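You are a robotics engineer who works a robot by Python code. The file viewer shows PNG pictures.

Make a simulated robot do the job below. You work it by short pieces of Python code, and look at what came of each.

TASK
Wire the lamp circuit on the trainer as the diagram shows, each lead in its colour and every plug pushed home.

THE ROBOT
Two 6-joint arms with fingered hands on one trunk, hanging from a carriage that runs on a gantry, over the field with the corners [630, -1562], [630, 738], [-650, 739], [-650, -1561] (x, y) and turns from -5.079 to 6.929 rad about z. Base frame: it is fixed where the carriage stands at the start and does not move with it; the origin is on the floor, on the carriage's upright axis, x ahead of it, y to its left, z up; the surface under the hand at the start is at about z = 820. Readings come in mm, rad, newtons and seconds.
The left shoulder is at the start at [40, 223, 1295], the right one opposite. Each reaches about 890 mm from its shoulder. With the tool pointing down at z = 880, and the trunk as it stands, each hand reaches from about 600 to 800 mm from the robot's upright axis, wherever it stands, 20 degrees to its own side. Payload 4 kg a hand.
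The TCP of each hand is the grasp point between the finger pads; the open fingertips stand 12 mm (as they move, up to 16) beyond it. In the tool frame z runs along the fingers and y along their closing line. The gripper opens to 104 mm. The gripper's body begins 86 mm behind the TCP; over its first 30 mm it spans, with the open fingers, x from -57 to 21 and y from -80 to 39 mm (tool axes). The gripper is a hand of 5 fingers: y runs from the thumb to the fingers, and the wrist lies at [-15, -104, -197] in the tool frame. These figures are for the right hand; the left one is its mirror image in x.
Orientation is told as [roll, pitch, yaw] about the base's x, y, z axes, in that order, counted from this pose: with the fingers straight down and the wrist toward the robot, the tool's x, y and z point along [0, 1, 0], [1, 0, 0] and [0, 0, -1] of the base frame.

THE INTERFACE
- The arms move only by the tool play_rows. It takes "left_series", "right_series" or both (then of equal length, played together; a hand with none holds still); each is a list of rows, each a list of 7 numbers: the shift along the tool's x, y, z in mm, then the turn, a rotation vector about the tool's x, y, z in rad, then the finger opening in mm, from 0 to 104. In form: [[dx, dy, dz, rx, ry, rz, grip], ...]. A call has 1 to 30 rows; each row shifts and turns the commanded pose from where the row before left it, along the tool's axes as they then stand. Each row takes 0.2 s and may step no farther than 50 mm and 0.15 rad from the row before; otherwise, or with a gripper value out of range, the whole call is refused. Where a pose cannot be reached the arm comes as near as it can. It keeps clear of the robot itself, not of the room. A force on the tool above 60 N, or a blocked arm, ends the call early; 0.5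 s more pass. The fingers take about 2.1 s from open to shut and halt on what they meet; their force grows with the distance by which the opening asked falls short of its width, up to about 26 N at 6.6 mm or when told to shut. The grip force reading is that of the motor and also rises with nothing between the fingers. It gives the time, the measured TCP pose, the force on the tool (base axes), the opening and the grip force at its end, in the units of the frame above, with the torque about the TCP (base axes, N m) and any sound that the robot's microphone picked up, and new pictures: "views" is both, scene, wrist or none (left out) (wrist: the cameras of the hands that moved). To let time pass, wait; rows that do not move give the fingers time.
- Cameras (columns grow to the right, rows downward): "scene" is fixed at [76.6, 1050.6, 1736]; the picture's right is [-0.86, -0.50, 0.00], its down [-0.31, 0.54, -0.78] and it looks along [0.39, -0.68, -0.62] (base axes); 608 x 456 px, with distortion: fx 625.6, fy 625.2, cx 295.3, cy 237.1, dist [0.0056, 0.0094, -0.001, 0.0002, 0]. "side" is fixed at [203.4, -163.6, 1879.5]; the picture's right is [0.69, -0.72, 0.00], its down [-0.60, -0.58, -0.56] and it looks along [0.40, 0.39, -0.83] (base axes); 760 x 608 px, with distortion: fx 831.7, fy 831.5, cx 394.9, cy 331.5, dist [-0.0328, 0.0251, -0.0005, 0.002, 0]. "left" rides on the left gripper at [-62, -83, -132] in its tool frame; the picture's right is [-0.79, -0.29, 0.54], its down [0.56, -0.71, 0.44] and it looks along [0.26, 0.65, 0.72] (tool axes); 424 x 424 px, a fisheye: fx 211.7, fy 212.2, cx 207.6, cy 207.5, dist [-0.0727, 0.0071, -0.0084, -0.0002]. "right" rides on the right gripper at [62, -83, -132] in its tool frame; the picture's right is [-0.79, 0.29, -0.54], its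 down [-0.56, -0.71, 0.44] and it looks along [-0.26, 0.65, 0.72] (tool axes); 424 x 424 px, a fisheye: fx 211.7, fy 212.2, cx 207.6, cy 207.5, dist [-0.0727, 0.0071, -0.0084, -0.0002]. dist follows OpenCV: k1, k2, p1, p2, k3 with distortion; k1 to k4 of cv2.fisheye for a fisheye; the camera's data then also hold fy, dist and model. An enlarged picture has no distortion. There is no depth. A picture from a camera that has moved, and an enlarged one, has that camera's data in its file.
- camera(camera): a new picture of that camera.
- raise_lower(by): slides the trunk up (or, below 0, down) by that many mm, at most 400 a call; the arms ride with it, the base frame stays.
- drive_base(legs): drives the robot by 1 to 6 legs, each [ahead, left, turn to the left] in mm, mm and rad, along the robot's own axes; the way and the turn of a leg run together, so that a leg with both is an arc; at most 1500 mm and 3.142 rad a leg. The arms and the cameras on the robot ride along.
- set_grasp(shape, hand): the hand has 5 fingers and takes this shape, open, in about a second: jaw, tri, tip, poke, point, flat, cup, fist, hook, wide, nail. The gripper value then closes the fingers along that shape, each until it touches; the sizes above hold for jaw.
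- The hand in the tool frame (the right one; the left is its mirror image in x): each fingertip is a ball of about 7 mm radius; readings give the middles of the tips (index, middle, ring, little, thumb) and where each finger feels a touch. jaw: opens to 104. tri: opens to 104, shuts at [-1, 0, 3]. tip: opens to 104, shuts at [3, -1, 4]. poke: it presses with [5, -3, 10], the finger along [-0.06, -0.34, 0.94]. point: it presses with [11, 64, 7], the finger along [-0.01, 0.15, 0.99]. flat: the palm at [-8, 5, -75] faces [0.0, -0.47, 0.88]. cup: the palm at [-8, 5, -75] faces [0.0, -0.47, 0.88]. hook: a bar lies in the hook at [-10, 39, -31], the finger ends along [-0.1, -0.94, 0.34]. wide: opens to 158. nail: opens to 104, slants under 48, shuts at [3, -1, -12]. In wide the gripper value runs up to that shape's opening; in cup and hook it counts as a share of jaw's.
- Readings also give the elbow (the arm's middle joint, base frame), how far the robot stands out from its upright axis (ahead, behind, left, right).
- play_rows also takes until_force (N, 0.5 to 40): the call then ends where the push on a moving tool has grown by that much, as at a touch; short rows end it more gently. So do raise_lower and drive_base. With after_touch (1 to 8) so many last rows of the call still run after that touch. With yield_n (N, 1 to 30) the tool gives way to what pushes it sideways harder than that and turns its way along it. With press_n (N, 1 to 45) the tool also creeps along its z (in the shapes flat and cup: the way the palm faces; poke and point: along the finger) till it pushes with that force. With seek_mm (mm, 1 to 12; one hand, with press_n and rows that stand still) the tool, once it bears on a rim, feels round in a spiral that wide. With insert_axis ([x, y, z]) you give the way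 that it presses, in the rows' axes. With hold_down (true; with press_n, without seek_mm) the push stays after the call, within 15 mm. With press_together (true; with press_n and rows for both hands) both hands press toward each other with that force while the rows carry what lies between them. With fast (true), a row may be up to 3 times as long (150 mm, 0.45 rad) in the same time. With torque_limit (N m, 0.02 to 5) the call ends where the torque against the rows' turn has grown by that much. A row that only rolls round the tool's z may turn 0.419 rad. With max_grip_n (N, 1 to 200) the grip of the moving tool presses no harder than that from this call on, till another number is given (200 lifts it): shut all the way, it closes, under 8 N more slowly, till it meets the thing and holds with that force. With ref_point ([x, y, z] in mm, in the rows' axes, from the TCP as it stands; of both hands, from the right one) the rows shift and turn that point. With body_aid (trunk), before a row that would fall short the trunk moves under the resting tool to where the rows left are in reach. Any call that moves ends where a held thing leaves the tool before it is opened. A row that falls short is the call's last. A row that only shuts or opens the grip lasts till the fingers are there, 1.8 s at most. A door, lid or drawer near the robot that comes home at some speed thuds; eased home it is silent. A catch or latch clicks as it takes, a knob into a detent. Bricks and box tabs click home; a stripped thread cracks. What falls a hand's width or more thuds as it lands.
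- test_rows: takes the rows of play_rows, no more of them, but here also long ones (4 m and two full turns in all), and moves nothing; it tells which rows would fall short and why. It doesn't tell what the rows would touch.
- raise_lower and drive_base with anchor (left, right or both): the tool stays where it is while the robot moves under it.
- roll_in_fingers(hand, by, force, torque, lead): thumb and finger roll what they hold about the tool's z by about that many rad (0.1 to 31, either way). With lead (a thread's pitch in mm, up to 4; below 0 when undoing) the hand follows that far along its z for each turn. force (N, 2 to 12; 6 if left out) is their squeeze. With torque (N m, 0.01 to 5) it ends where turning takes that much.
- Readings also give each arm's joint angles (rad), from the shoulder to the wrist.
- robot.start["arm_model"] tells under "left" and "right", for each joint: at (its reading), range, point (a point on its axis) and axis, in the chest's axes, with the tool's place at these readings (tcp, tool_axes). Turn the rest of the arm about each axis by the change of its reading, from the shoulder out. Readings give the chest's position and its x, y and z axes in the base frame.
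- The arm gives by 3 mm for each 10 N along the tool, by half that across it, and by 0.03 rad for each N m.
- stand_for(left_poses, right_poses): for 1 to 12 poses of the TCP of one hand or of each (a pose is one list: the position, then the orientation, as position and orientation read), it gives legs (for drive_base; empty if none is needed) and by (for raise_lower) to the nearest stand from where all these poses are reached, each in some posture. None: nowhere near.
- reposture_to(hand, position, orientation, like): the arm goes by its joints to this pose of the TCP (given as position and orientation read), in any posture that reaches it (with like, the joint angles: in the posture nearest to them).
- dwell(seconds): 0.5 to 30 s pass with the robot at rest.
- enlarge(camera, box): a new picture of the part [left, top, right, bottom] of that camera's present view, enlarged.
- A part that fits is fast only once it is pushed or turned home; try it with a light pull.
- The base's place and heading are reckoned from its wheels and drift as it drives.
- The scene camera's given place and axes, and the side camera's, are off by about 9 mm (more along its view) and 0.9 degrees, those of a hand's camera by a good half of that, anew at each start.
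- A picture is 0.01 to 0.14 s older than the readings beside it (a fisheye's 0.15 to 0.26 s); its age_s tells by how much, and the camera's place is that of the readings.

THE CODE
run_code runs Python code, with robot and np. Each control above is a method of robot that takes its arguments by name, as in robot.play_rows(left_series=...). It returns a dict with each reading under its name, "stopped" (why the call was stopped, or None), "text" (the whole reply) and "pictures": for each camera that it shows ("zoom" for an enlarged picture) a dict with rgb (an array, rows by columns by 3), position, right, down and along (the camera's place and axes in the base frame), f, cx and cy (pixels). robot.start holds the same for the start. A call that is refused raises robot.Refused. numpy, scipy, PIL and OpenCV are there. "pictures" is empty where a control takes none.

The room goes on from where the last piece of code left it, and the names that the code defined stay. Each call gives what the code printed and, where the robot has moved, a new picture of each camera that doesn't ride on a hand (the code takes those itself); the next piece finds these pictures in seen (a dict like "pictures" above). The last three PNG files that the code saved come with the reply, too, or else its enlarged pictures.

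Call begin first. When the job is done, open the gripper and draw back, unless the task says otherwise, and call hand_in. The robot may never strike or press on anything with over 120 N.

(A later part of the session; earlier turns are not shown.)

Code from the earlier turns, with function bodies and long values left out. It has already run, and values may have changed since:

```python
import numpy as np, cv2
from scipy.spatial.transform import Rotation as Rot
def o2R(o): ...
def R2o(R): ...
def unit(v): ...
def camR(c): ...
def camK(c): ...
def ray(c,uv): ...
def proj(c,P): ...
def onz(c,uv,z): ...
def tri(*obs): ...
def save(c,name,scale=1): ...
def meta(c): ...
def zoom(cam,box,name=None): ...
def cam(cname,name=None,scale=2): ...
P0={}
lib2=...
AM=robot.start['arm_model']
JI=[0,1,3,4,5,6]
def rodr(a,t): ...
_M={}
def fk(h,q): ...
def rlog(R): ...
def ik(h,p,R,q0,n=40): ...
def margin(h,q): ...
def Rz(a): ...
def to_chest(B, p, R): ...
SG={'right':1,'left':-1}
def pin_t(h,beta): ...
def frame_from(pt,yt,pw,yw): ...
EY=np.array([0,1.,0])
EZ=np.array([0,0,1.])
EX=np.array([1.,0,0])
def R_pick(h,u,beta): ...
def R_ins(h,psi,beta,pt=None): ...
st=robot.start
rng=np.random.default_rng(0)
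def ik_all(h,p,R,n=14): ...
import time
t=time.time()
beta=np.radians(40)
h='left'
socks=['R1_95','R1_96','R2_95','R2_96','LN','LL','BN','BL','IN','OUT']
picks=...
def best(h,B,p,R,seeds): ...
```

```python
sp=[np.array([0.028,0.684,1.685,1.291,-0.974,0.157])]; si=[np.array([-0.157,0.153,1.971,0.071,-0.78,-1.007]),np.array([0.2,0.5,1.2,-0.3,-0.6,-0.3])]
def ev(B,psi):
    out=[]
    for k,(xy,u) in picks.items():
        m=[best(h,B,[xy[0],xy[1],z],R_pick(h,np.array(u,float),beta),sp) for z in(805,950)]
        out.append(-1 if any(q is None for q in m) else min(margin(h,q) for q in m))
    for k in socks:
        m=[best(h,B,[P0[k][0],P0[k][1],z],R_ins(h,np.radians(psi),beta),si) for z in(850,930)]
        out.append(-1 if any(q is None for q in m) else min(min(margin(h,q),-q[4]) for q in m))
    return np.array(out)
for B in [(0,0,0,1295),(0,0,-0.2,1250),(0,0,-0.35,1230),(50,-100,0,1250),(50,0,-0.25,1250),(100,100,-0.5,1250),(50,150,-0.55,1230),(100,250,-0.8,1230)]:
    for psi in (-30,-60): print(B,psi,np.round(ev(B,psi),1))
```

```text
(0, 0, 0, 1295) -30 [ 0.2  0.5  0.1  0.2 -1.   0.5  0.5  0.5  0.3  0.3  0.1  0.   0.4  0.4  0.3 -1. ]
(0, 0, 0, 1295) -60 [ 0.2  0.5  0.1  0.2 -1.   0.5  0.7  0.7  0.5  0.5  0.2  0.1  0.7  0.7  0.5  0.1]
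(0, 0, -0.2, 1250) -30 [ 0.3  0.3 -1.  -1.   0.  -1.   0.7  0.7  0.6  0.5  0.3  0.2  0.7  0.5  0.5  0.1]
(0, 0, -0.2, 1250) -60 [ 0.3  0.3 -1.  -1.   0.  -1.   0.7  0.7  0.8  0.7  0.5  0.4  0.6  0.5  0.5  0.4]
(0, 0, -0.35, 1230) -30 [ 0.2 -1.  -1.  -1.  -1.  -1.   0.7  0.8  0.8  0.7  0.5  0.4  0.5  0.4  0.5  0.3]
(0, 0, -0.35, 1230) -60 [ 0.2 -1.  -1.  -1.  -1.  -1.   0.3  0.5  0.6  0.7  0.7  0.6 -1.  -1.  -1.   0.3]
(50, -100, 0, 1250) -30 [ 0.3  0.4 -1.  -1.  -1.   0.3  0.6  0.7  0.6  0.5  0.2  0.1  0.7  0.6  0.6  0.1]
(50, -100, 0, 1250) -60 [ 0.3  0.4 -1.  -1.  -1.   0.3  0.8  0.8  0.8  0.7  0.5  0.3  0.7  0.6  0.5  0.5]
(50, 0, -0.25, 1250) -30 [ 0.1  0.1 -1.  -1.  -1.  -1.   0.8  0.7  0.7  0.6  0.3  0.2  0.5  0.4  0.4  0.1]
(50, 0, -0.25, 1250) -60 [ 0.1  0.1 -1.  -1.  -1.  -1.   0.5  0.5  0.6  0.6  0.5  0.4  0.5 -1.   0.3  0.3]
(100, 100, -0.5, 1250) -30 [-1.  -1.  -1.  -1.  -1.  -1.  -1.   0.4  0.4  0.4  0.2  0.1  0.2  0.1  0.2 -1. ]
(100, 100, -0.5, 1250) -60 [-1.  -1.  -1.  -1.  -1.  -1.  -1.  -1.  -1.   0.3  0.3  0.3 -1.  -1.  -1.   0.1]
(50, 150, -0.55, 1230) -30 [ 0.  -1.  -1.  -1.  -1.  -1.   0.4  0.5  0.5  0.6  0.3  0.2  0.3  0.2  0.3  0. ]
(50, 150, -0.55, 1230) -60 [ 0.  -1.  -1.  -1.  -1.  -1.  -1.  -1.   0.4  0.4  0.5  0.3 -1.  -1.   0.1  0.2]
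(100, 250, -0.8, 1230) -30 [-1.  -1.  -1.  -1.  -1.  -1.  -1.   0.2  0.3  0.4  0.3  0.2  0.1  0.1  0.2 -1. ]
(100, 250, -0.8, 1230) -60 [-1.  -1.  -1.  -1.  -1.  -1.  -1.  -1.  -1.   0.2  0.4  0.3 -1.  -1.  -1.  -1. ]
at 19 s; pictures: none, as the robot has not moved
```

```python
for B in [(-50,-120,0,1280),(-50,-120,0,1240),(0,-120,0,1290),(-20,-80,0,1280),(-80,-80,0,1240),(0,-200,0.15,1280),(-50,-200,0.15,1250)]:
    for psi in (-30,-60,-90): print(B,psi,np.round(ev(B,psi),1))
```

```text
(-50, -120, 0, 1280) -30 [ 0.6  0.7  0.3  0.4  0.3  0.9 -1.  -1.   0.3  0.3  0.3  0.3  0.5  0.6  0.6  0.3]
(-50, -120, 0, 1280) -60 [ 0.6  0.7  0.3  0.4  0.3  0.9 -1.  -1.   0.4  0.7  0.5  0.4  0.8  0.8  0.8  0.5]
(-50, -120, 0, 1280) -90 [ 0.6  0.7  0.3  0.4  0.3  0.9 -1.  -1.  -1.  -1.  -1.   0.4 -1.   0.5  0.6  0.7]
(-50, -120, 0, 1240) -30 [ 0.6  0.7  0.2  0.3  0.3  0.8 -1.   0.3  0.5  0.5  0.3  0.2  0.7  0.7  0.6  0.3]
(-50, -120, 0, 1240) -60 [ 0.6  0.7  0.2  0.3  0.3  0.8 -1.  -1.   0.7  0.7  0.5  0.4  0.8  0.8  0.8  0.5]
(-50, -120, 0, 1240) -90 [ 0.6  0.7  0.2  0.3  0.3  0.8 -1.  -1.  -1.  -1.   0.6  0.6 -1.   0.6  0.7  0.7]
(0, -120, 0, 1290) -30 [0.5 0.6 0.2 0.3 0.2 0.8 0.4 0.4 0.5 0.5 0.3 0.2 0.6 0.6 0.6 0.2]
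(0, -120, 0, 1290) -60 [ 0.5  0.6  0.2  0.3  0.2  0.8 -1.   0.5  0.7  0.7  0.5  0.4  0.7  0.7  0.7  0.5]
(0, -120, 0, 1290) -90 [ 0.5  0.6  0.2  0.3  0.2  0.8 -1.  -1.  -1.  -1.   0.7  0.6  0.4  0.6  0.7  0.7]
(-20, -80, 0, 1280) -30 [0.5 0.6 0.2 0.3 0.2 0.7 0.4 0.4 0.5 0.4 0.2 0.2 0.6 0.6 0.5 0.1]
(-20, -80, 0, 1280) -60 [ 0.5  0.6  0.2  0.3  0.2  0.7 -1.   0.7  0.7  0.6  0.4  0.3  0.8  0.7  0.7  0.4]
(-20, -80, 0, 1280) -90 [ 0.5  0.6  0.2  0.3  0.2  0.7 -1.  -1.  -1.  -1.   0.6  0.5  0.6  0.7  0.8  0.6]
(-80, -80, 0, 1240) -30 [ 0.5  0.6  0.3  0.4  0.3  0.7 -1.  -1.   0.3  0.4  0.3  0.2  0.6  0.6  0.5  0.2]
(-80, -80, 0, 1240) -60 [ 0.5  0.6  0.3  0.4  0.3  0.7 -1.  -1.   0.5  0.6  0.4  0.3  0.8  0.8  0.7  0.4]
(-80, -80, 0, 1240) -90 [ 0.5  0.6  0.3  0.4  0.3  0.7 -1.  -1.  -1.  -1.  -1.  -1.  -1.   0.7  0.7  0.6]
(0, -200, 0.15, 1280) -30 [ 0.6  0.6  0.3  0.5  0.3  0.6 -1.  -1.   0.2  0.3  0.3  0.2  0.5  0.6  0.6  0.3]
(0, -200, 0.15, 1280) -60 [ 0.6  0.6  0.3  0.5  0.3  0.6 -1.  -1.  -1.  -1.   0.5  0.4  0.8  0.9  0.8  0.5]
(0, -200, 0.15, 1280) -90 [ 0.6  0.6  0.3  0.5  0.3  0.6 -1.  -1.  -1.  -1.  -1.  -1.  -1.  -1.  -1.   0.7]
(-50, -200, 0.15, 1250) -30 [ 0.6  0.6  0.4  0.6  0.4 -1.  -1.  -1.  -1.  -1.   0.   0.2  0.5  0.6  0.5  0.3]
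(-50, -200, 0.15, 1250) -60 [ 0.6  0.6  0.4  0.6  0.4 -1.  -1.  -1.  -1.  -1.   0.5  0.4 -1.   0.8  0.7  0.5]
(-50, -200, 0.15, 1250) -90 [ 0.6  0.6  0.4  0.6  0.4 -1.  -1.  -1.  -1.  -1.  -1.  -1.  -1.  -1.  -1.   0.6]
at 19 s; pictures: none, as the robot has not moved
```

```python
sc=robot.start['pictures']['scene']; sd=robot.start['pictures']['side']
print('card TR',tri((sd,(683,158)),(sc,(192,57))),'BL',tri((sd,(364,187)),(sc,(97,293))))
print('white roll',onz(sd,(485,541),830),'strip',onz(sd,(566,495),820),onz(sd,(544,517),820),'meter',onz(sd,(509,571),820))
lib3=r'''
class St: pass
ST=St(); ST.r=None; ST.grip={'left':12,'right':104}
def upd(r):
    ST.r=r
    if r.get('stopped'): print('STOPPED:',r['stopped'])
    for k in r:
        if 'sound' in k or 'heard' in k: print(k,r[k])
    return r
def pose(h): return np.array(ST.r[h+'_position'],float),o2R(ST.r[h+'_orientation'])
def joints(h): return np.array(ST.r[h+'_joint angles'])[JI]
def baseB():
    b=ST.r['robot x, y, heading']; c=ST.r['chest position']; return (c[0],c[1],b[2],c[2])
def interp(p0,Ra,p1,Rb,step=30,astep=0.1,ref=None):
    ref=np.zeros(3) if ref is None else np.array(ref,float)
    a=p0+Ra@ref; b=np.array(p1,float)+Rb@ref; w=rlog(Ra.T@Rb)
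    n=max(1,int(np.ceil(max((np.linalg.norm(b-a)+np.linalg.norm(w)*np.linalg.norm(ref))/step,np.linalg.norm(w)/astep)-1e-6)))
    out=[]
    for i in range(1,n+1):
        R=Ra@Rot.from_rotvec(w*i/n).as_matrix(); out.append((a+(b-a)*i/n-R@ref,R))
    return out
def rows_of(p,R,path,g):
    rows=[]
    for P,Q in path:
        rows.append([float(x) for x in np.r_[R.T@(P-p),rlog(R.T@Q),g]]); p,R=P,Q
    return rows
# obstacles: name, lo, hi
def OBS():
    zt,zb=ENV['zt'],ENV['zb']
    o=[('table',(388,-900,zt-35),(960,515,zt)),('board',(563,98,zt),(818,486,zb)),('relay1',(745,375,zb),(812,428,zb+68)),('relay2',(745,262,zb),(812,316,zb+68)),
    ('lamp',(750,130,zb),(812,194,zb+105)),('breaker',(585,398,zb),(642,472,zb+48)),('switch',(592,208,zb),(648,274,zb+22)),('card',(825,60,zt),(1000,530,1250)),('roll',(505,-15,zt),(555,35,zt+45)),('stuff',(400,-900,zt),(900,-20,zt+70))]
    for k,s in ENV['plugged'].items(): o.append(('plug'+k,(s[0]-8,s[1]-8,zb),(s[0]+8,s[1]+8,zb+55)))
    return o
ENV={'zt':800,'zb':832,'plugged':{}}
HS=[((7,15,-6),8),((9,24,-20),9),((10,34,-35),10),((11,42,-48),11),((11,38,-70),12),((11,32,-92),13),((0,-20,-8),9),((0,-30,-22),10),((0,-40,-40),13),((2,-50,-60),17),((2,-52,-85),19),
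 ((-10,-4,-47),8),((-10,12,-34),10),((-10,33,-48),11),((-26,-6,-55),8),((-28,10,-40),10),((-30,32,-52),11),((-42,-10,-62),8),((-46,5,-48),10),((-48,27,-57),11),((-45,20,-95),16),((-15,20,-100),20),
 ((-35,-20,-120),25),((0,-20,-120),24),((-15,-55,-140),38),((62,-83,-132),22),((35,-83,-140),15)]
def spheres(h,p,R,q=None,B=None):
    out=[(p+R@(np.array(c,float)*[SG[h],1,1]),r,'h%d'%i) for i,(c,r) in enumerate(HS)]
    if q is not None:
        P,Q,pts,axs=fk(h,q); W=pts@Rz(B[2]).T+np.array([B[0],B[1],B[3]])
        out+=[(W[5],48,'w5'),(W[4],52,'w4'),(W[2],62,'elbow')]+[(W[3]+(W[4]-W[3])*t,42,'fore') for t in(0,.25,.5,.75)]+[(W[1]+(W[2]-W[1])*t,50,'upper') for t in(.33,.66)]
    return out
def clear(h,p,R,q=None,B=None,skip=()):
    S=[s for s in spheres(h,p,R,q,B) if s[2] not in skip]; C=np.array([s[0] for s in S]); r=np.array([s[1] for s in S]); res=[]
    for n,lo,hi in OBS():
        d=np.linalg.norm(np.maximum(0,np.maximum(np.array(lo)-C,C-np.array(hi))),axis=1)-r; i=d.argmin(); res.append((round(float(d[i]),1),n,S[i][2]))
    return sorted(res)
def check(h,path,q=None,verbose=True):
    q=joints(h) if q is None else q; B=baseB(); worst=(1e9,); mm=9; jump=0; fails=0
    for P,Q in path:
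        q2,ok=ik(h,*to_chest(B,P,Q),q); fails+=not ok; jump=max(jump,np.abs(q2-q).max()); q=q2; mm=min(mm,margin(h,q))
        worst=min(worst,clear(h,P,Q,q,B)[0])
    if verbose: print('check: fails',fails,'margin %.2f jump %.2f'%(mm,jump),'clear',worst,'q',np.round(q,2))
    return fails,mm,jump,worst,q
def play(h,rows,**kw):
    for i in range(0,len(rows),30):
        r=upd(robot.play_rows(**{h+'_series':rows[i:i+30]},**kw))
        if r['stopped']: break
    ST.grip[h]=rows[-1][6]
    return r
def mkpath(h,wps,step=30,astep=0.1,ref=None,start=None):
    p,R=pose(h) if start is None else start; path=[]
    for P,Q in wps:
        Q=R if Q is None else Q; P=p if P is None else np.array(P,float)
        path+=interp(p,R,P,Q,step,astep,ref); p,R=P,Q
    return path
def go(h,wps,g=None,step=30,astep=0.1,ref=None,minclear=5,verbose=True,**kw):
    path=mkpath(h,wps,step,astep,ref); f,mm,j,w,q=check(h,path,verbose=verbose)
    if f or j>0.6 or w[0]<minclear: raise RuntimeError('path refused by own check %s %s %s'%(f,j,w))
    return play(h,rows_of(*pose(h),path,ST.grip[h] if g is None else g),**kw)
def rel(h,d,step=30,**kw):
    p,R=pose(h); n=max(1,int(np.ceil(np.linalg.norm(d)/step)))
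    return play(h,[[float(x) for x in np.r_[R.T@np.array(d,float)/n,0,0,0,ST.grip[h]]]]*n,**kw)
def grip(h,g,n=1,**kw): return play(h,[[0,0,0,0,0,0,g]]*n,**kw)
def show(h):
    r=ST.r; print(h,r[h+'_position'],r[h+'_orientation'],'F',r.get(h+'_mean force',r[h+'_contact_force']),'w',r[h+'_grip_width'],'gf',r[h+'_finger_force'],'tips',r[h+'_fingertips'][0],r[h+'_fingertips'][4],[ (k,r[k]) for k in r if 'touch' in k and h in k])
'''
open('lib3.py','w').write(lib3); exec(lib3)
r=upd(robot.drive_base(legs=[[0,-110,0]])); print(r['text'])
```

```text
card TR (array([ 901.408,   71.532, 1218.525]), [7.797168572252503, 7.797168572252482]) BL (array([824.012, 503.558, 925.457]), [1.1513254248908473, 1.151325424890491])
white roll [554.305  12.396 830.   ] strip [682.966 -23.065 820.   ] [637.556 -21.102 820.   ] meter [548.683 -34.237 820.   ]
time: 20.1
left_position: [592.7, 312.8, 1215.5]
left_orientation: [0.0, 0.001, -0.001]
left_contact_force: [0.4, -0.7, -0.5]
left_ft_torque: [0.01, 0.03, 0.01]
left_grip_width: 12.3
left_finger_force: 0.0
left_shape: nail
left_fingertips: [[-6.8, 12.1, -11.6], [10.7, -3.5, -47.5], [25.1, -6.8, -55.1], [42.4, -10.0, -61.2], [-0.9, -13.5, -12.4]]
left_joint angles: [0.995, 0.461, 0.0, 1.66, 0.478, -2.0, 0.044]
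left_elbow: [315.0, 264.4, 1151.7]
right_position: [487.2, -497.6, 1086.3]
right_orientation: [0.0, 0.0, 0.002]
right_contact_force: [0.5, 0.1, 0.3]
right_ft_torque: [-0.01, -0.01, -0.01]
right_grip_width: 103.7
right_finger_force: 0.0
right_shape: jaw
right_fingertips: [[10.5, 58.1, 2.6], [-10.2, 59.5, 4.6], [-31.0, 58.4, -0.2], [-54.7, 55.1, -17.8], [-0.1, -58.1, 2.2]]
right_joint angles: [-0.393, 1.984, 0.0, 2.248, 0.885, -0.644, 1.269]
right_elbow: [122.0, -652.0, 1410.5]
trunk travel left (down, up): [-628.0, 172.0]
robot x, y, heading: [1.0, -110.5, -0.005]
stands out: [648.0, 94.0, 487.0, 619.0]
chest position: [-0.8, -111.8, 1295.1]
chest axes: [[1.0, 0.0006, 0.0], [-0.0006, 1.0, -0.0001], [0.0, 0.0001, 1.0]]
at 20 s; pictures: scene, side
```

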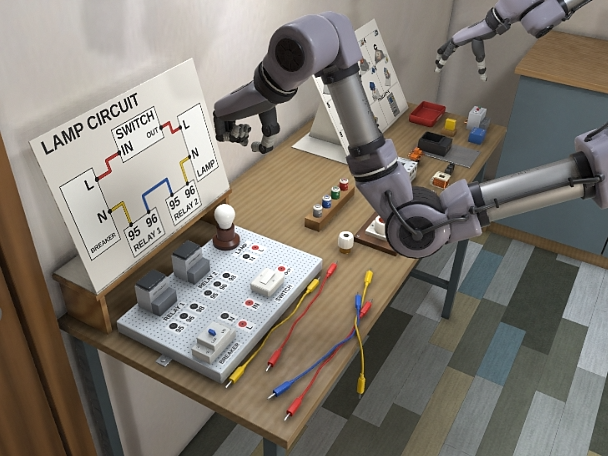

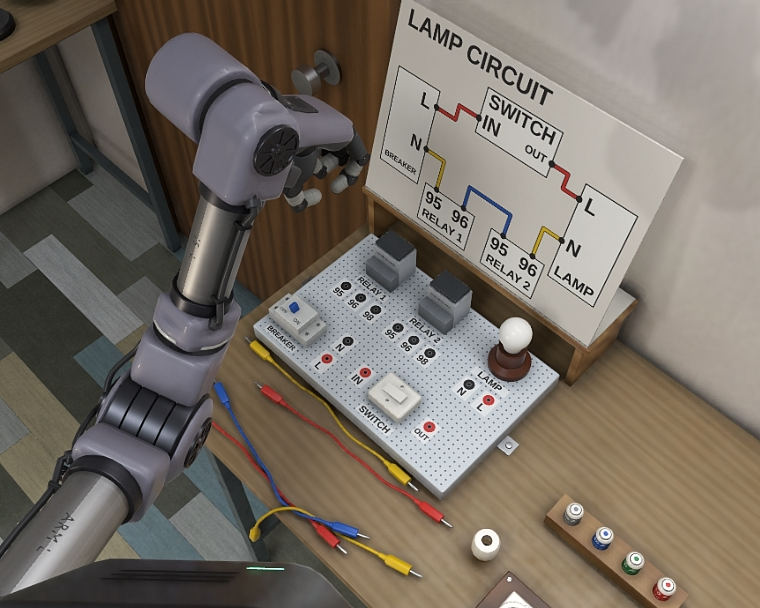

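```python
def baseB():
    c=ST.r['chest position']; a=ST.r['chest axes'][0]; return (c[0],c[1],np.arctan2(a[1],a[0]),c[2])
upd(robot.set_grasp(shape='tip',hand='left')); grip('left',30)
Rp=R_pick('left',-EY,np.radians(20))
r=go('left',[([580,320,1100],None),([560,320,1000],Rp)]); show('left')
c=cam('left','a.png')
uv=proj(c,P0['R2_95']); z=zoom('left',[uv[0]-40,uv[1]-40,uv[0]+40,uv[1]+40],'b.png'); print(meta(c),meta(z),z['rgb'].shape)
```

```text
check: fails 0 margin 0.06 jump 0.13 clear (141.8, 'breaker', 'h18') q [ 0.37  0.76  1.7   1.02 -1.34  0.25]
left [559.0, 320.8, 999.0] [-0.349, -0.004, -0.002] F [0.5, -0.1, 0.2] w 28.7 gf 0.0 tips [-6.5, 21.2, 3.6] [-0.5, -22.9, 2.7] []
{'position': array([ 476.3,  308.4, 1144.8]), 'right': array([-0.289, -0.927, -0.24 ]), 'down': array([-0.703,  0.375, -0.604]), 'along': array([ 0.65 , -0.005, -0.76 ]), 'f': 211.7, 'cx': 207.6, 'cy': 207.5, 'fy': 212.2, 'dist': array([-0.073,  0.007, -0.008, -0.   ]), 'model': 'fisheye', 'age_s': 0.197} {'position': array([ 476.3,  308.4, 1144.8]), 'right': array([-0.289, -0.927, -0.24 ]), 'down': array([-0.703,  0.375, -0.604]), 'along': array([ 0.65 , -0.005, -0.76 ]), 'f': 1072.3, 'cx': 237.0, 'cy': 128.1, 'age_s': 0.197} (424, 424, 3)
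at 25 s; pictures: scene, side, a.png, b.png
```

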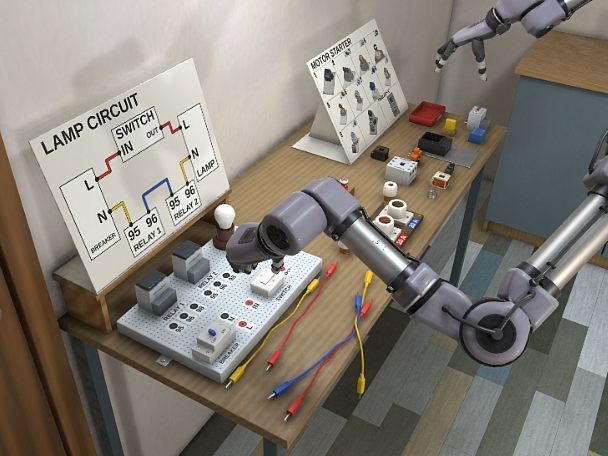

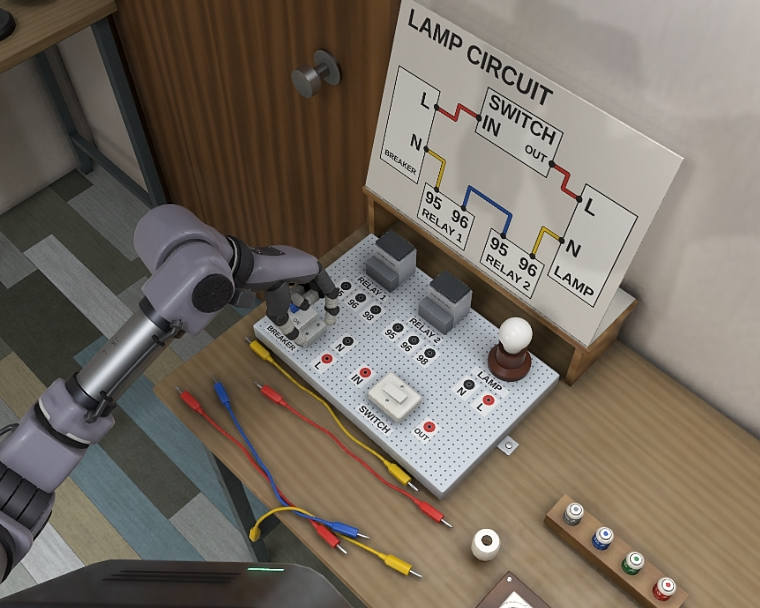

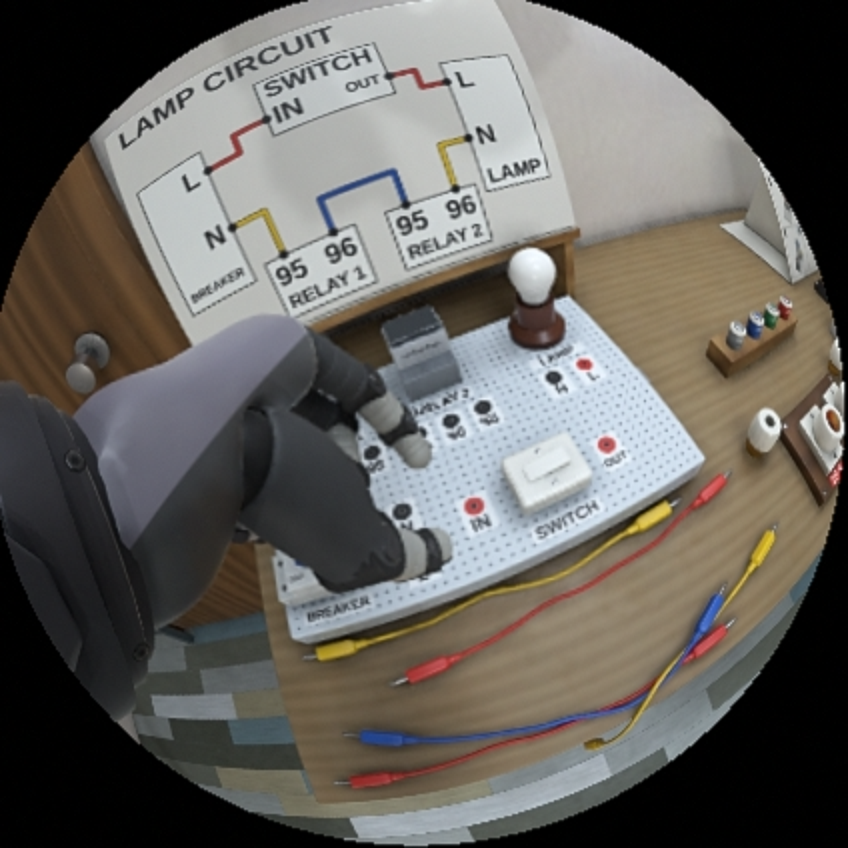

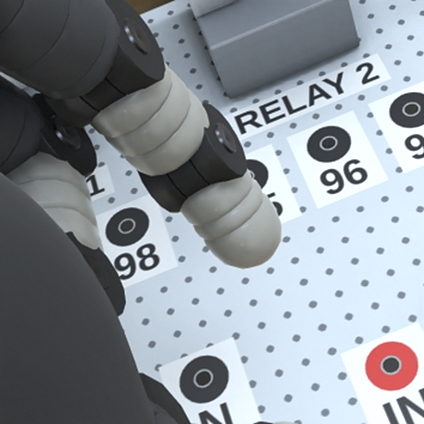

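```python
lib4=r'''
CAL={}  # camera name -> (rotvec in cam axes, shift in cam axes)
def fix(c,name):
    d=dict(c); 
    if name in CAL:
        w,t=CAL[name][:3],CAL[name][3:6]; M=camR(c); d['position']=np.array(c['position'])+M.T@t
        M2=Rot.from_rotvec(w).as_matrix()@M; d['right'],d['down'],d['along']=M2
    d['raw']=meta(c); return d
def rect(c,P,half,res=0.1,ex=EX,ey=EY):
    n=int(round(2*half/res))+1; g=np.linspace(half,-half,n); A,Bb=np.meshgrid(g,g,indexing='ij')
    W=np.array(P)+A.reshape(-1,1)*ex+Bb.reshape(-1,1)*ey; uv=proj(c,W).astype(np.float32).reshape(n,n,2)
    return cv2.remap(c['rgb'],uv[...,0],uv[...,1],cv2.INTER_CUBIC,borderValue=(0,255,0)),g
_fish={}
def zoom_at(name,P,half_mm=20,minpx=None):
    base=_fish.get(name) if name in('left','right') else robot.start['pictures'][name]
    cf=fix(base,name); uv=proj(cf,P); d=np.linalg.norm(np.array(P)-cf['position']); H,W=base['rgb'].shape[:2]
    hp=max(half_mm*base['f']/d,minpx or 0,8)
    if not(0<uv[0]<W and 0<uv[1]<H): return None
    box=[max(0,uv[0]-hp),max(0,uv[1]-hp),min(W,uv[0]+hp),min(H,uv[1]+hp)]
    return fix(zoom(name,box),name)
def look(h):
    _fish[h]=cam(h); return fix(_fish[h],h)
def find_socket(c,P,search=10,rad=7.3):
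    im,g=rect(c,P,search+10,0.2); G=im[...,1].astype(np.float32); n=int(9/0.2); yy,xx=np.mgrid[-n:n+1,-n:n+1]*0.2; rr=np.hypot(xx,yy)
    T=np.clip((rr-rad)/0.6+0.5,0,1).astype(np.float32); T[(rr>2.1)&(rr<3.0)]=0.4
    m=cv2.matchTemplate(G,T,cv2.TM_CCOEFF_NORMED); i,j=np.unravel_index(m.argmax(),m.shape); sc=m[i,j]
    Q=np.array(P)+EX*g[i+n]+EY*g[j+n]
    im,g=rect(c,Q,10,0.1); G=cv2.GaussianBlur(im[...,1].astype(np.float32),(0,0),1.2)
    from scipy.ndimage import map_coordinates
    th=np.linspace(0,2*np.pi,72,endpoint=False); rs=np.arange(5.5,9.2,0.05); pts=[]
    for t in th:
        v=map_coordinates(G,[100-rs*np.cos(t)*10,100-rs*np.sin(t)*10],order=1); dv=np.gradient(v); k=dv.argmax(); w=np.clip(dv-0.5*dv[k],0,None); r=(w*rs).sum()/max(w.sum(),1e-6); pts.append(r)
    r=np.array(pts); A=np.c_[np.ones(72),np.cos(th),np.sin(th),np.cos(2*th),np.sin(2*th)]; x=np.linalg.lstsq(A,r,rcond=None)[0]; e=np.std(r-A@x)
    Q=Q+EX*x[1]+EY*x[2]
    return Q,sc,e,x[0],im
def camray(c,Q): # unit ray in the camera's own axes
    return unit(camR(c)@(np.array(Q)-c['position']))
def montage(ims,w=6,size=None):
    if size: ims=[cv2.resize(i,size,interpolation=cv2.INTER_AREA) for i in ims]
    z=np.zeros_like(ims[0]); ims=list(ims)+[z]*((-len(ims))%w)
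    return np.vstack([np.hstack(ims[i:i+w]) for i in range(0,len(ims),w)])
'''
open('lib4.py','w').write(lib4); exec(lib4)
ALLS=socks+['R1_98','R2_98']
SK={k:np.array([P0[k][0],P0[k][1],831.]) for k in ALLS}
OB=[]
def collect(name,tag,search=13):
    if name in('left','right'): c0=look(name)
    ims=[]; s=''
    for k in ALLS:
        if name in('left','right') and camray(c0,SK[k])[2]<0.6: continue
        c=zoom_at(name,SK[k],search+16)
        if c is None: continue
        Q,sc,e,r,im=find_socket(c,SK[k],search); ims.append(im)
        ok=sc>0.8 and e<0.2
        s+=' %s%s(%.1f,%.1f|%.2f %.2f %.1f)'%(k,'' if ok else '!',*(Q-SK[k])[:2],sc,e,r)
        if ok: OB.append(dict(cam=name,tag=tag,k=k,d=camray(c,Q),pos=np.array(c['raw']['position']),M=camR(c['raw'])))
    print(name,tag,s); return ims
ims=collect('left',0)+collect('side',0)+collect('scene',0); save(montage(ims,9,(100,100)),'a.png')
```

```text
left 0  R1_95!(-5.8,14.0|0.43 0.66 7.4) R1_96!(14.1,-14.6|0.21 0.61 7.5) R2_95!(-7.2,2.5|0.47 0.84 7.1) R2_96!(8.7,-14.6|0.73 0.03 8.3) LN!(8.3,-14.4|0.50 0.66 6.8) LL!(8.3,-14.7|0.45 0.68 6.7) BN!(6.2,-14.3|0.74 0.03 8.4) BL!(0.8,5.7|0.42 0.82 7.6) IN!(6.5,-14.7|0.74 0.03 8.4) OUT!(6.5,-14.8|0.52 0.72 7.1) R1_98!(8.1,-13.7|0.72 0.04 8.4) R2_98!(8.3,-14.8|0.69 0.62 8.0)
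side 0  R1_95!(4.7,3.4|0.73 0.03 8.4) R1_96!(4.4,2.8|0.72 0.04 8.4) R2_95!(4.6,1.3|0.73 0.04 8.4) R2_96!(4.9,1.3|0.74 0.03 8.3) LN!(3.8,-0.1|0.73 0.03 8.4) LL!(3.5,-0.1|0.74 0.03 8.3) BN!(3.2,1.4|0.73 0.04 8.4) BL!(3.1,1.0|0.74 0.04 8.4) IN!(3.2,0.9|0.74 0.04 8.4) OUT!(2.8,-0.5|0.74 0.04 8.4) R1_98!(4.9,2.3|0.72 0.04 8.4) R2_98!(4.2,0.7|0.73 0.03 8.4)
scene 0  R1_95!(0.3,-2.6|0.77 0.03 8.2) R1_96!(-0.8,-2.2|0.76 0.04 8.3) R2_95!(-2.4,-1.0|0.78 0.03 8.2) R2_96!(-2.9,0.2|0.79 0.03 8.1) LN!(1.4,-5.8|0.48 0.68 7.3) LL!(-1.8,14.0|0.49 0.62 7.5) BN!(-2.6,-1.3|0.78 0.03 8.2) BL!(-2.3,-1.1|0.79 0.03 8.2) IN!(-3.5,0.5|0.79 0.03 8.2) OUT!(-7.2,3.7|0.54 0.66 7.6) R1_98!(-1.1,-1.6|0.76 0.04 8.3) R2_98!(-4.3,0.8|0.79 0.03 8.2)
at 25 s; pictures: a.png
```

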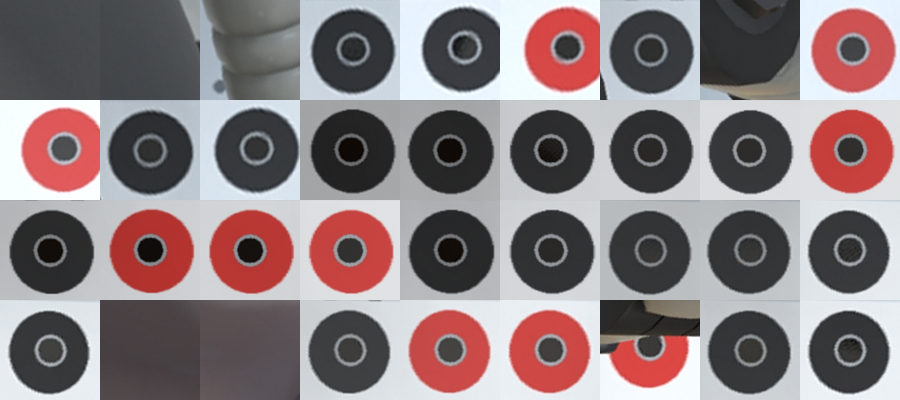

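```python
lib4=lib4.replace('rad=7.3','rad=8.3').replace('n=int(9/0.2)','n=int(10/0.2)').replace('np.arange(5.5,9.2,0.05)','np.arange(6.8,9.9,0.05)').replace('(rr>2.1)&(rr<3.0)','(rr>2.5)&(rr<3.2)').replace('rect(c,P,search+10,0.2)','rect(c,P,search+11,0.2)')
open('lib4.py','w').write(lib4); exec(lib4)
OB=[]
collect('left',0,20)
for k in ALLS: SK[k]+=np.array([3,-5,0])
ps=[([520,400,940],R_pick('left',-EY,np.radians(35))),
    ([560,260,930],R_pick('left',-EY,np.radians(30))),
    ([600,330,960],R_ins('left',np.radians(-40),np.radians(70))),
    ([640,400,950],R_ins('left',np.radians(-45),np.radians(45))),
    ([640,280,940],R_ins('left',np.radians(-45),np.radians(45))),
    ([640,190,940],R_ins('left',np.radians(-70),np.radians(45)))]
for i,w in enumerate(ps):
    go('left',[w],minclear=20); upd(robot.dwell(seconds=0.5)); collect('left',i+1,14)
    if i in(0,3,5):
        collect('side',i+1,14); collect('scene',i+1,14)
show('left'); cam('left','a.png')
```

```text
left 0  R1_95!(-4.0,16.5|0.47 0.52 8.5) R1_96!(18.6,-13.5|0.31 0.58 8.6) R2_95!(17.7,7.1|0.50 0.80 8.1) R2_96(8.7,-14.6|0.99 0.03 8.4) LN(8.5,-16.9|0.98 0.04 8.4) LL(8.5,-17.4|0.98 0.03 8.4) BN(6.2,-14.3|0.96 0.03 8.4) BL!(1.9,5.8|0.45 0.60 8.5) IN(6.5,-14.7|0.99 0.03 8.4) OUT(6.6,-16.8|0.98 0.03 8.4) R1_98(8.1,-13.7|0.98 0.04 8.4) R2_98(8.2,18.0|0.98 0.04 8.4)
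check: fails 0 margin 0.77 jump 0.15 clear (76.8, 'breaker', 'h19') q [ 0.28  0.95  1.32  1.58 -1.15 -0.1 ]
left 1  R1_95!(8.5,-4.2|0.34 0.73 8.4) R1_96!(13.0,-13.9|0.38 0.67 8.5) R2_95(8.3,-15.9|0.86 0.05 8.5) R2_96!(9.0,-16.4|0.78 0.05 8.4) LN!(9.0,-14.9|0.32 0.88 8.2) LL!(9.0,16.5|0.64 0.45 8.2) BN(5.5,-15.2|0.97 0.04 8.4) BL(5.0,-15.5|0.94 0.03 8.4) IN!(5.8,-16.3|0.80 0.03 8.4) OUT!(11.0,13.0|0.44 0.72 8.0) R1_98(8.0,-14.5|0.97 0.05 8.5) R2_98(8.4,16.2|0.80 0.04 8.4)
side 1  R1_95(1.7,8.4|0.98 0.03 8.4) R1_96(1.4,7.8|0.98 0.04 8.4) R2_95(1.6,6.4|0.98 0.03 8.4) R2_96(1.9,6.4|0.99 0.03 8.3) LN(0.8,4.9|0.98 0.03 8.4) LL(0.5,4.9|0.98 0.03 8.3) BN(0.2,6.4|0.98 0.03 8.4) BL(0.1,6.0|0.98 0.03 8.4) IN(0.2,5.9|0.98 0.03 8.4) OUT(-0.1,4.6|0.98 0.03 8.4) R1_98(1.9,7.3|0.98 0.04 8.4) R2_98(1.3,5.7|0.98 0.03 8.4)
scene 1  R1_95(-2.7,2.4|0.98 0.03 8.2) R1_96(-3.8,2.8|0.98 0.04 8.3) R2_95(-5.4,4.0|0.98 0.03 8.2) R2_96(-5.9,5.2|0.97 0.03 8.1) LN(-9.4,8.0|0.98 0.03 8.1) LL(-10.5,9.5|0.97 0.03 8.1) BN!(13.5,-14.0|0.40 0.59 8.4) BL!(-15.0,-15.0|0.47 0.48 8.4) IN!(-13.1,-13.2|0.36 0.64 8.5) OUT!(-6.4,3.2|0.53 0.53 8.4) R1_98(-4.1,3.3|0.98 0.04 8.3) R2_98(-7.2,5.8|0.98 0.03 8.2)
check: fails 0 margin 0.79 jump 0.12 clear (68.7, 'breaker', 'h19') q [ 0.28  0.62  1.65  1.04 -1.21  0.23]
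left 2  R1_95!(10.8,-13.8|0.20 0.57 8.4) R1_96!(-11.5,2.5|0.34 0.55 8.5) R2_95!(13.1,-7.1|0.47 0.57 8.6) R2_96!(-10.8,8.0|0.41 1.23 8.2) LN(5.4,-11.5|0.97 0.04 8.5) LL(5.5,-12.1|0.97 0.03 8.5) BN!(4.1,12.0|0.35 1.15 8.2) BL!(2.2,-9.1|0.58 0.41 8.4) IN!(-15.0,14.9|0.25 0.69 8.2) OUT(3.2,-11.7|0.98 0.03 8.5) R1_98!(-15.2,0.3|0.33 0.67 8.0) R2_98!(5.7,0.9|0.49 0.79 8.1)
check: fails 0 margin 0.65 jump 0.09 clear (80.8, 'switch', 'h0') q [ 0.44  0.53  1.61  0.71 -1.35 -0.77]
left 3  R1_95!(8.4,-4.6|0.57 1.71 7.9) R1_96!(10.9,-9.0|0.54 0.72 8.2) R2_95(10.2,-8.5|0.96 0.04 8.5) R2_96(10.8,-9.1|0.97 0.04 8.5) LN(10.8,-13.3|0.96 0.03 8.5) LL(10.9,-14.5|0.96 0.03 8.6) BN(7.3,-7.6|0.97 0.03 8.5) BL(6.6,-7.9|0.97 0.03 8.5) IN(7.4,-9.2|0.96 0.03 8.5) OUT(7.8,-13.9|0.96 0.03 8.6) R1_98(10.0,-6.8|0.96 0.04 8.5) R2_98(10.5,-10.5|0.96 0.04 8.5)
check: fails 0 margin 0.74 jump 0.09 clear (63.0, 'breaker', 'h0') q [ 0.38  0.55  1.49  0.62 -0.92 -1.12]
left 4  R1_95!(4.8,-2.1|0.40 0.83 8.2) R1_96!(4.8,-4.6|0.41 0.81 8.3) R2_95!(5.6,-11.6|0.39 0.77 8.3) R2_96!(6.2,-14.0|0.40 0.85 8.3) LN!(14.8,-1.0|0.29 0.63 8.3) LL!(5.4,12.7|0.44 0.78 8.1) BN!(15.8,-8.9|0.55 0.63 7.9) BL(14.5,-9.2|0.86 0.04 9.0) IN!(16.2,-13.8|0.73 0.32 8.7) OUT!(1.6,-3.3|0.37 0.74 8.3) R1_98!(5.5,-7.5|0.40 0.81 8.4) R2_98!(5.0,-13.3|0.31 0.82 8.1)
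side 4  R1_95!(2.2,7.9|0.57 0.68 8.1) R1_96(1.4,7.8|0.98 0.04 8.4) R2_95(1.6,6.4|0.98 0.03 8.4) R2_96(1.9,6.4|0.99 0.03 8.3) LN(0.8,4.9|0.98 0.03 8.4) LL(0.5,4.9|0.98 0.03 8.3) BN(0.2,6.4|0.98 0.03 8.4) BL(0.1,6.0|0.98 0.03 8.4) IN(0.2,5.9|0.98 0.03 8.4) OUT(-0.1,4.6|0.98 0.03 8.4) R1_98(1.9,7.3|0.98 0.04 8.4) R2_98(1.3,5.7|0.98 0.03 8.4)
scene 4  R1_95(-2.7,2.4|0.98 0.03 8.3) R1_96(-3.8,2.8|0.98 0.04 8.3) R2_95!(-6.2,4.0|0.61 1.66 8.0) R2_96!(-5.9,5.2|0.50 0.37 8.3) LN!(5.6,-15.3|0.32 1.22 8.5) LL!(0.0,-3.5|0.42 0.72 8.3) BN(-5.6,3.7|0.98 0.03 8.2) BL(-5.3,3.9|0.98 0.03 8.2) IN(-6.5,5.5|0.98 0.03 8.2) OUT!(-0.0,-3.1|0.41 0.89 8.3) R1_98(-4.1,3.3|0.93 0.04 8.3) R2_98!(-7.1,5.8|0.62 0.24 8.0)
check: fails 0 margin 0.66 jump 0.07 clear (65.4, 'breaker', 'h6') q [ 0.34  0.26  1.65  0.28 -1.02 -1.04]
left 5  R1_95!(6.2,9.2|0.40 0.74 8.2) R1_96!(6.2,6.6|0.41 0.76 8.3) R2_95!(6.9,-0.1|0.40 0.76 8.2) R2_96!(7.7,-2.4|0.40 0.75 8.3) LN!(6.9,-12.5|0.44 0.75 8.1) LL!(14.8,4.9|0.40 0.77 8.0) BN!(0.5,3.2|0.40 0.83 8.1) BL(15.8,2.7|0.83 0.03 8.9) IN!(15.8,-1.6|0.51 0.90 8.3) OUT!(16.0,-13.6|0.54 0.69 8.2) R1_98!(6.9,3.9|0.40 0.82 8.3) R2_98!(7.3,-5.5|0.39 0.80 8.4)
check: fails 0 margin 0.63 jump 0.08 clear (78.1, 'switch', 'h0') q [ 0.35  0.23  1.71  0.63 -1.16 -1.44]
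left 6  R2_95!(6.9,-3.5|0.39 0.75 8.3) R2_96!(7.4,-5.7|0.40 0.73 8.3) LN!(6.2,-14.9|0.43 0.80 8.2) LL!(14.7,1.8|0.43 0.82 8.2) IN!(16.0,-4.8|0.48 0.80 8.4) OUT!(15.3,-15.1|0.49 0.91 8.3) R1_98!(6.9,0.6|0.38 0.76 8.3) R2_98!(7.0,-8.8|0.39 0.82 8.3)
side 6  R1_95(1.7,8.4|0.98 0.03 8.4) R1_96(1.4,7.8|0.98 0.04 8.4) R2_95(1.6,6.4|0.98 0.03 8.4) R2_96!(2.0,6.3|0.67 0.43 8.3) LN(0.8,4.9|0.98 0.03 8.4) LL(0.5,4.9|0.98 0.03 8.4) BN!(13.8,-13.2|0.44 1.19 8.5) BL!(-8.9,-11.0|0.44 0.63 8.3) IN!(-6.8,-13.7|0.44 0.67 8.4) OUT(-0.1,4.6|0.98 0.03 8.4) R1_98(1.9,7.3|0.98 0.04 8.4) R2_98!(10.6,15.0|0.43 0.77 8.2)
scene 6  R1_95(-2.7,2.4|0.98 0.03 8.2) R1_96(-3.8,2.8|0.98 0.04 8.3) R2_95(-5.4,4.0|0.98 0.03 8.2) R2_96(-5.9,5.2|0.97 0.03 8.1) LN(-9.4,8.0|0.98 0.03 8.2) LL!(-10.4,9.5|0.79 0.43 8.1) BN(-5.6,3.7|0.98 0.03 8.2) BL(-5.3,3.9|0.98 0.03 8.2) IN(-6.5,5.5|0.98 0.03 8.2) OUT(-9.5,9.1|0.97 0.03 8.1) R1_98(-4.1,3.3|0.98 0.04 8.3) R2_98(-7.2,5.8|0.98 0.03 8.2)
left [640.3, 189.6, 938.4] [0.789, -0.002, -1.223] F [0.24, -0.16, -0.13] w 28.7 gf 0.0 tips [-6.5, 21.2, 3.6] [-0.5, -22.9, 2.7] []
at 38 s; pictures: scene, side, a.png
```

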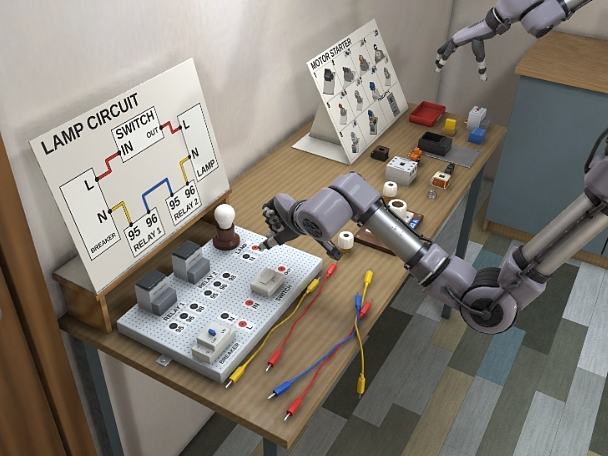

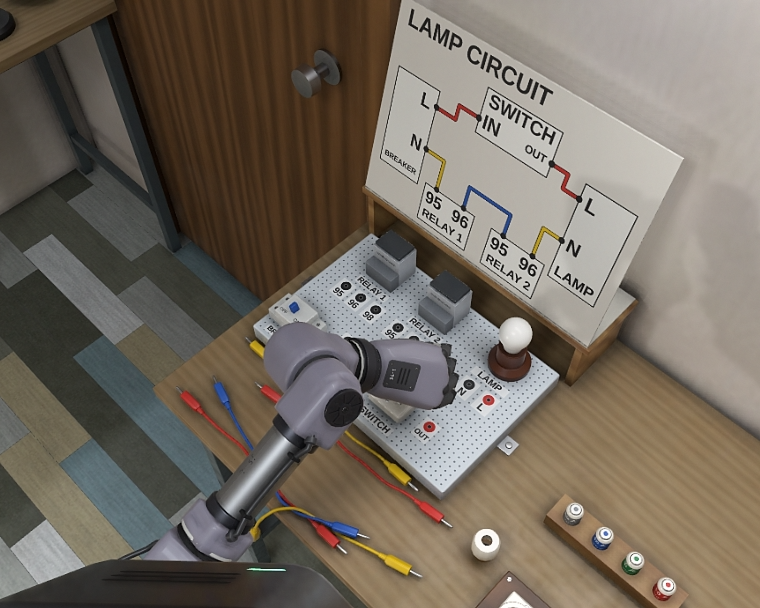

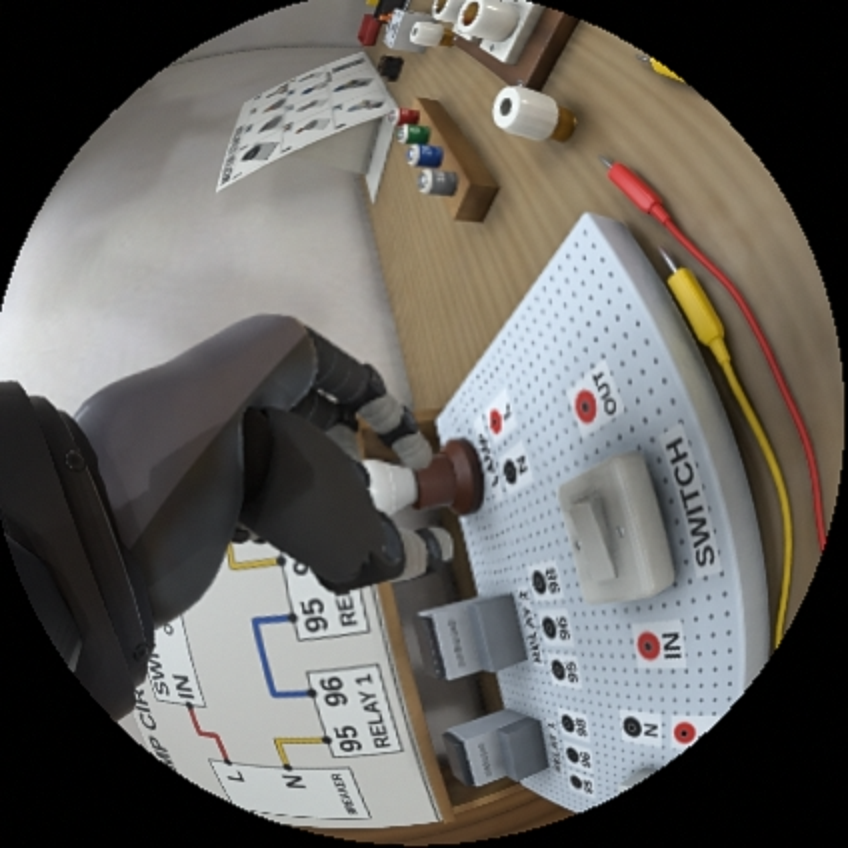

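```python
from scipy.optimize import least_squares
OB=[o for o in OB if not(o['cam']=='left' and o['k']=='R2_98' and o['tag'] in(0,1))]
def bundle(verbose=True):
    cams=sorted(set(o['cam'] for o in OB)); seen_=set(); obs=[]
    for o in OB:
        key=(o['cam'],o['k']) if o['cam'] in('side','scene') else (o['cam'],o['k'],o['tag'])
        if key not in seen_: seen_.add(key); obs.append(o)
    poses=sorted(set((o['cam'],o['tag']) for o in obs if o['cam'] in('left','right')))
    nk=len(ALLS); nc=len(cams)
    x0=np.r_[np.array([SK[k][:2] for k in ALLS]).ravel(),SK['IN'][2],0,0,np.concatenate([CAL.get(c,np.zeros(6)) for c in cams]),np.zeros(6*len(poses))]
    def unpack(x):
        xy=x[:2*nk].reshape(-1,2); z=x[2*nk]+x[2*nk+1]*(xy[:,0]-680)+x[2*nk+2]*(xy[:,1]-300)
        return dict(zip(ALLS,np.c_[xy,z])),dict(zip(cams,x[2*nk+3:2*nk+3+6*nc].reshape(-1,6))),dict(zip(poses,x[2*nk+3+6*nc:].reshape(-1,6)))
    def res(x,raw=False):
        S,C,D=unpack(x); out=[]; rr=[]
        for o in obs:
            c=C[o['cam']]+D.get((o['cam'],o['tag']),0); v=Rot.from_rotvec(c[:3]).apply(o['M']@(S[o['k']]-o['pos'])-c[3:]); n=np.linalg.norm(v); e=v-o['d']*n
            out.append(e/0.12); rr.append(e)
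        if raw: return rr
        for c in cams: out.append(C[c]/(np.r_[[.01]*3,[7]*3] if c in('side','scene') else np.r_[[.006]*3,[4]*3]))
        for p in poses: out.append(D[p]/np.r_[[.0007]*3,[.2]*3])
        out.append(x[2*nk+1:2*nk+3]/0.001)
        return np.concatenate(out)
    s=least_squares(res,x0,loss='soft_l1',x_scale='jac'); S,C,D=unpack(s.x); SK.update(S); CAL.update(C)
    rr=res(s.x,True)
    if verbose:
        print('cost',s.cost,len(obs),'tilt',s.x[2*nk+1:2*nk+3])
        for c in cams: print(c,np.degrees(C[c][:3]),C[c][3:],'rms',np.sqrt(np.mean([e@e for e,o in zip(rr,obs) if o['cam']==c])))
        for p in poses: print(p,D[p][:3]*1000,D[p][3:],'n',sum((o['cam'],o['tag'])==p for o in obs))
        print({k:np.round(v,1).tolist() for k,v in S.items()})
bundle()
```

```text
cost 15.934922253311438 50 tilt [0. 0.]
left [ 0.243  0.341 -0.315] [  0.742  -0.704 -16.273] rms 0.042981578049257146
scene [-1.07  -0.385  1.046] [-0.797  3.012  5.581] rms 0.014559827096603186
side [ 0.22  -0.225  0.053] [-5.519  0.192  2.917] rms 0.012576655661035918
('left', 0) [2.484 0.691 0.04 ] [-0.088  0.201 -0.08 ] n 7
('left', 1) [ 0.049 -0.144  0.061] [ 0.051  0.037 -0.049] n 4
('left', 2) [-0.742 -0.214  0.096] [ 0.048 -0.21   0.008] n 3
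('left', 3) [-0.126  0.078 -0.814] [-0.085  0.033  0.168] n 10
('left', 4) [-0.048  0.225  0.066] [-0.085 -0.031  0.044] n 1
('left', 5) [ 0.005 -0.453  0.225] [ 0.204 -0.037 -0.073] n 1
{'R1_95': [702.4, 423.5, 851.5], 'R1_96': [702.4, 391.4, 851.4], 'R2_95': [702.3, 312.8, 851.4], 'R2_96': [702.3, 280.6, 851.4], 'LN': [702.2, 172.7, 851.4], 'LL': [702.2, 136.5, 851.4], 'BN': [633.8, 349.1, 851.4], 'BL': [591.5, 349.1, 851.4], 'IN': [613.6, 292.7, 851.4], 'OUT': [613.5, 167.8, 851.4], 'R1_98': [702.3, 359.2, 851.4], 'R2_98': [702.3, 248.3, 851.4]}
at 38 s; pictures: none, as the robot has not moved
```

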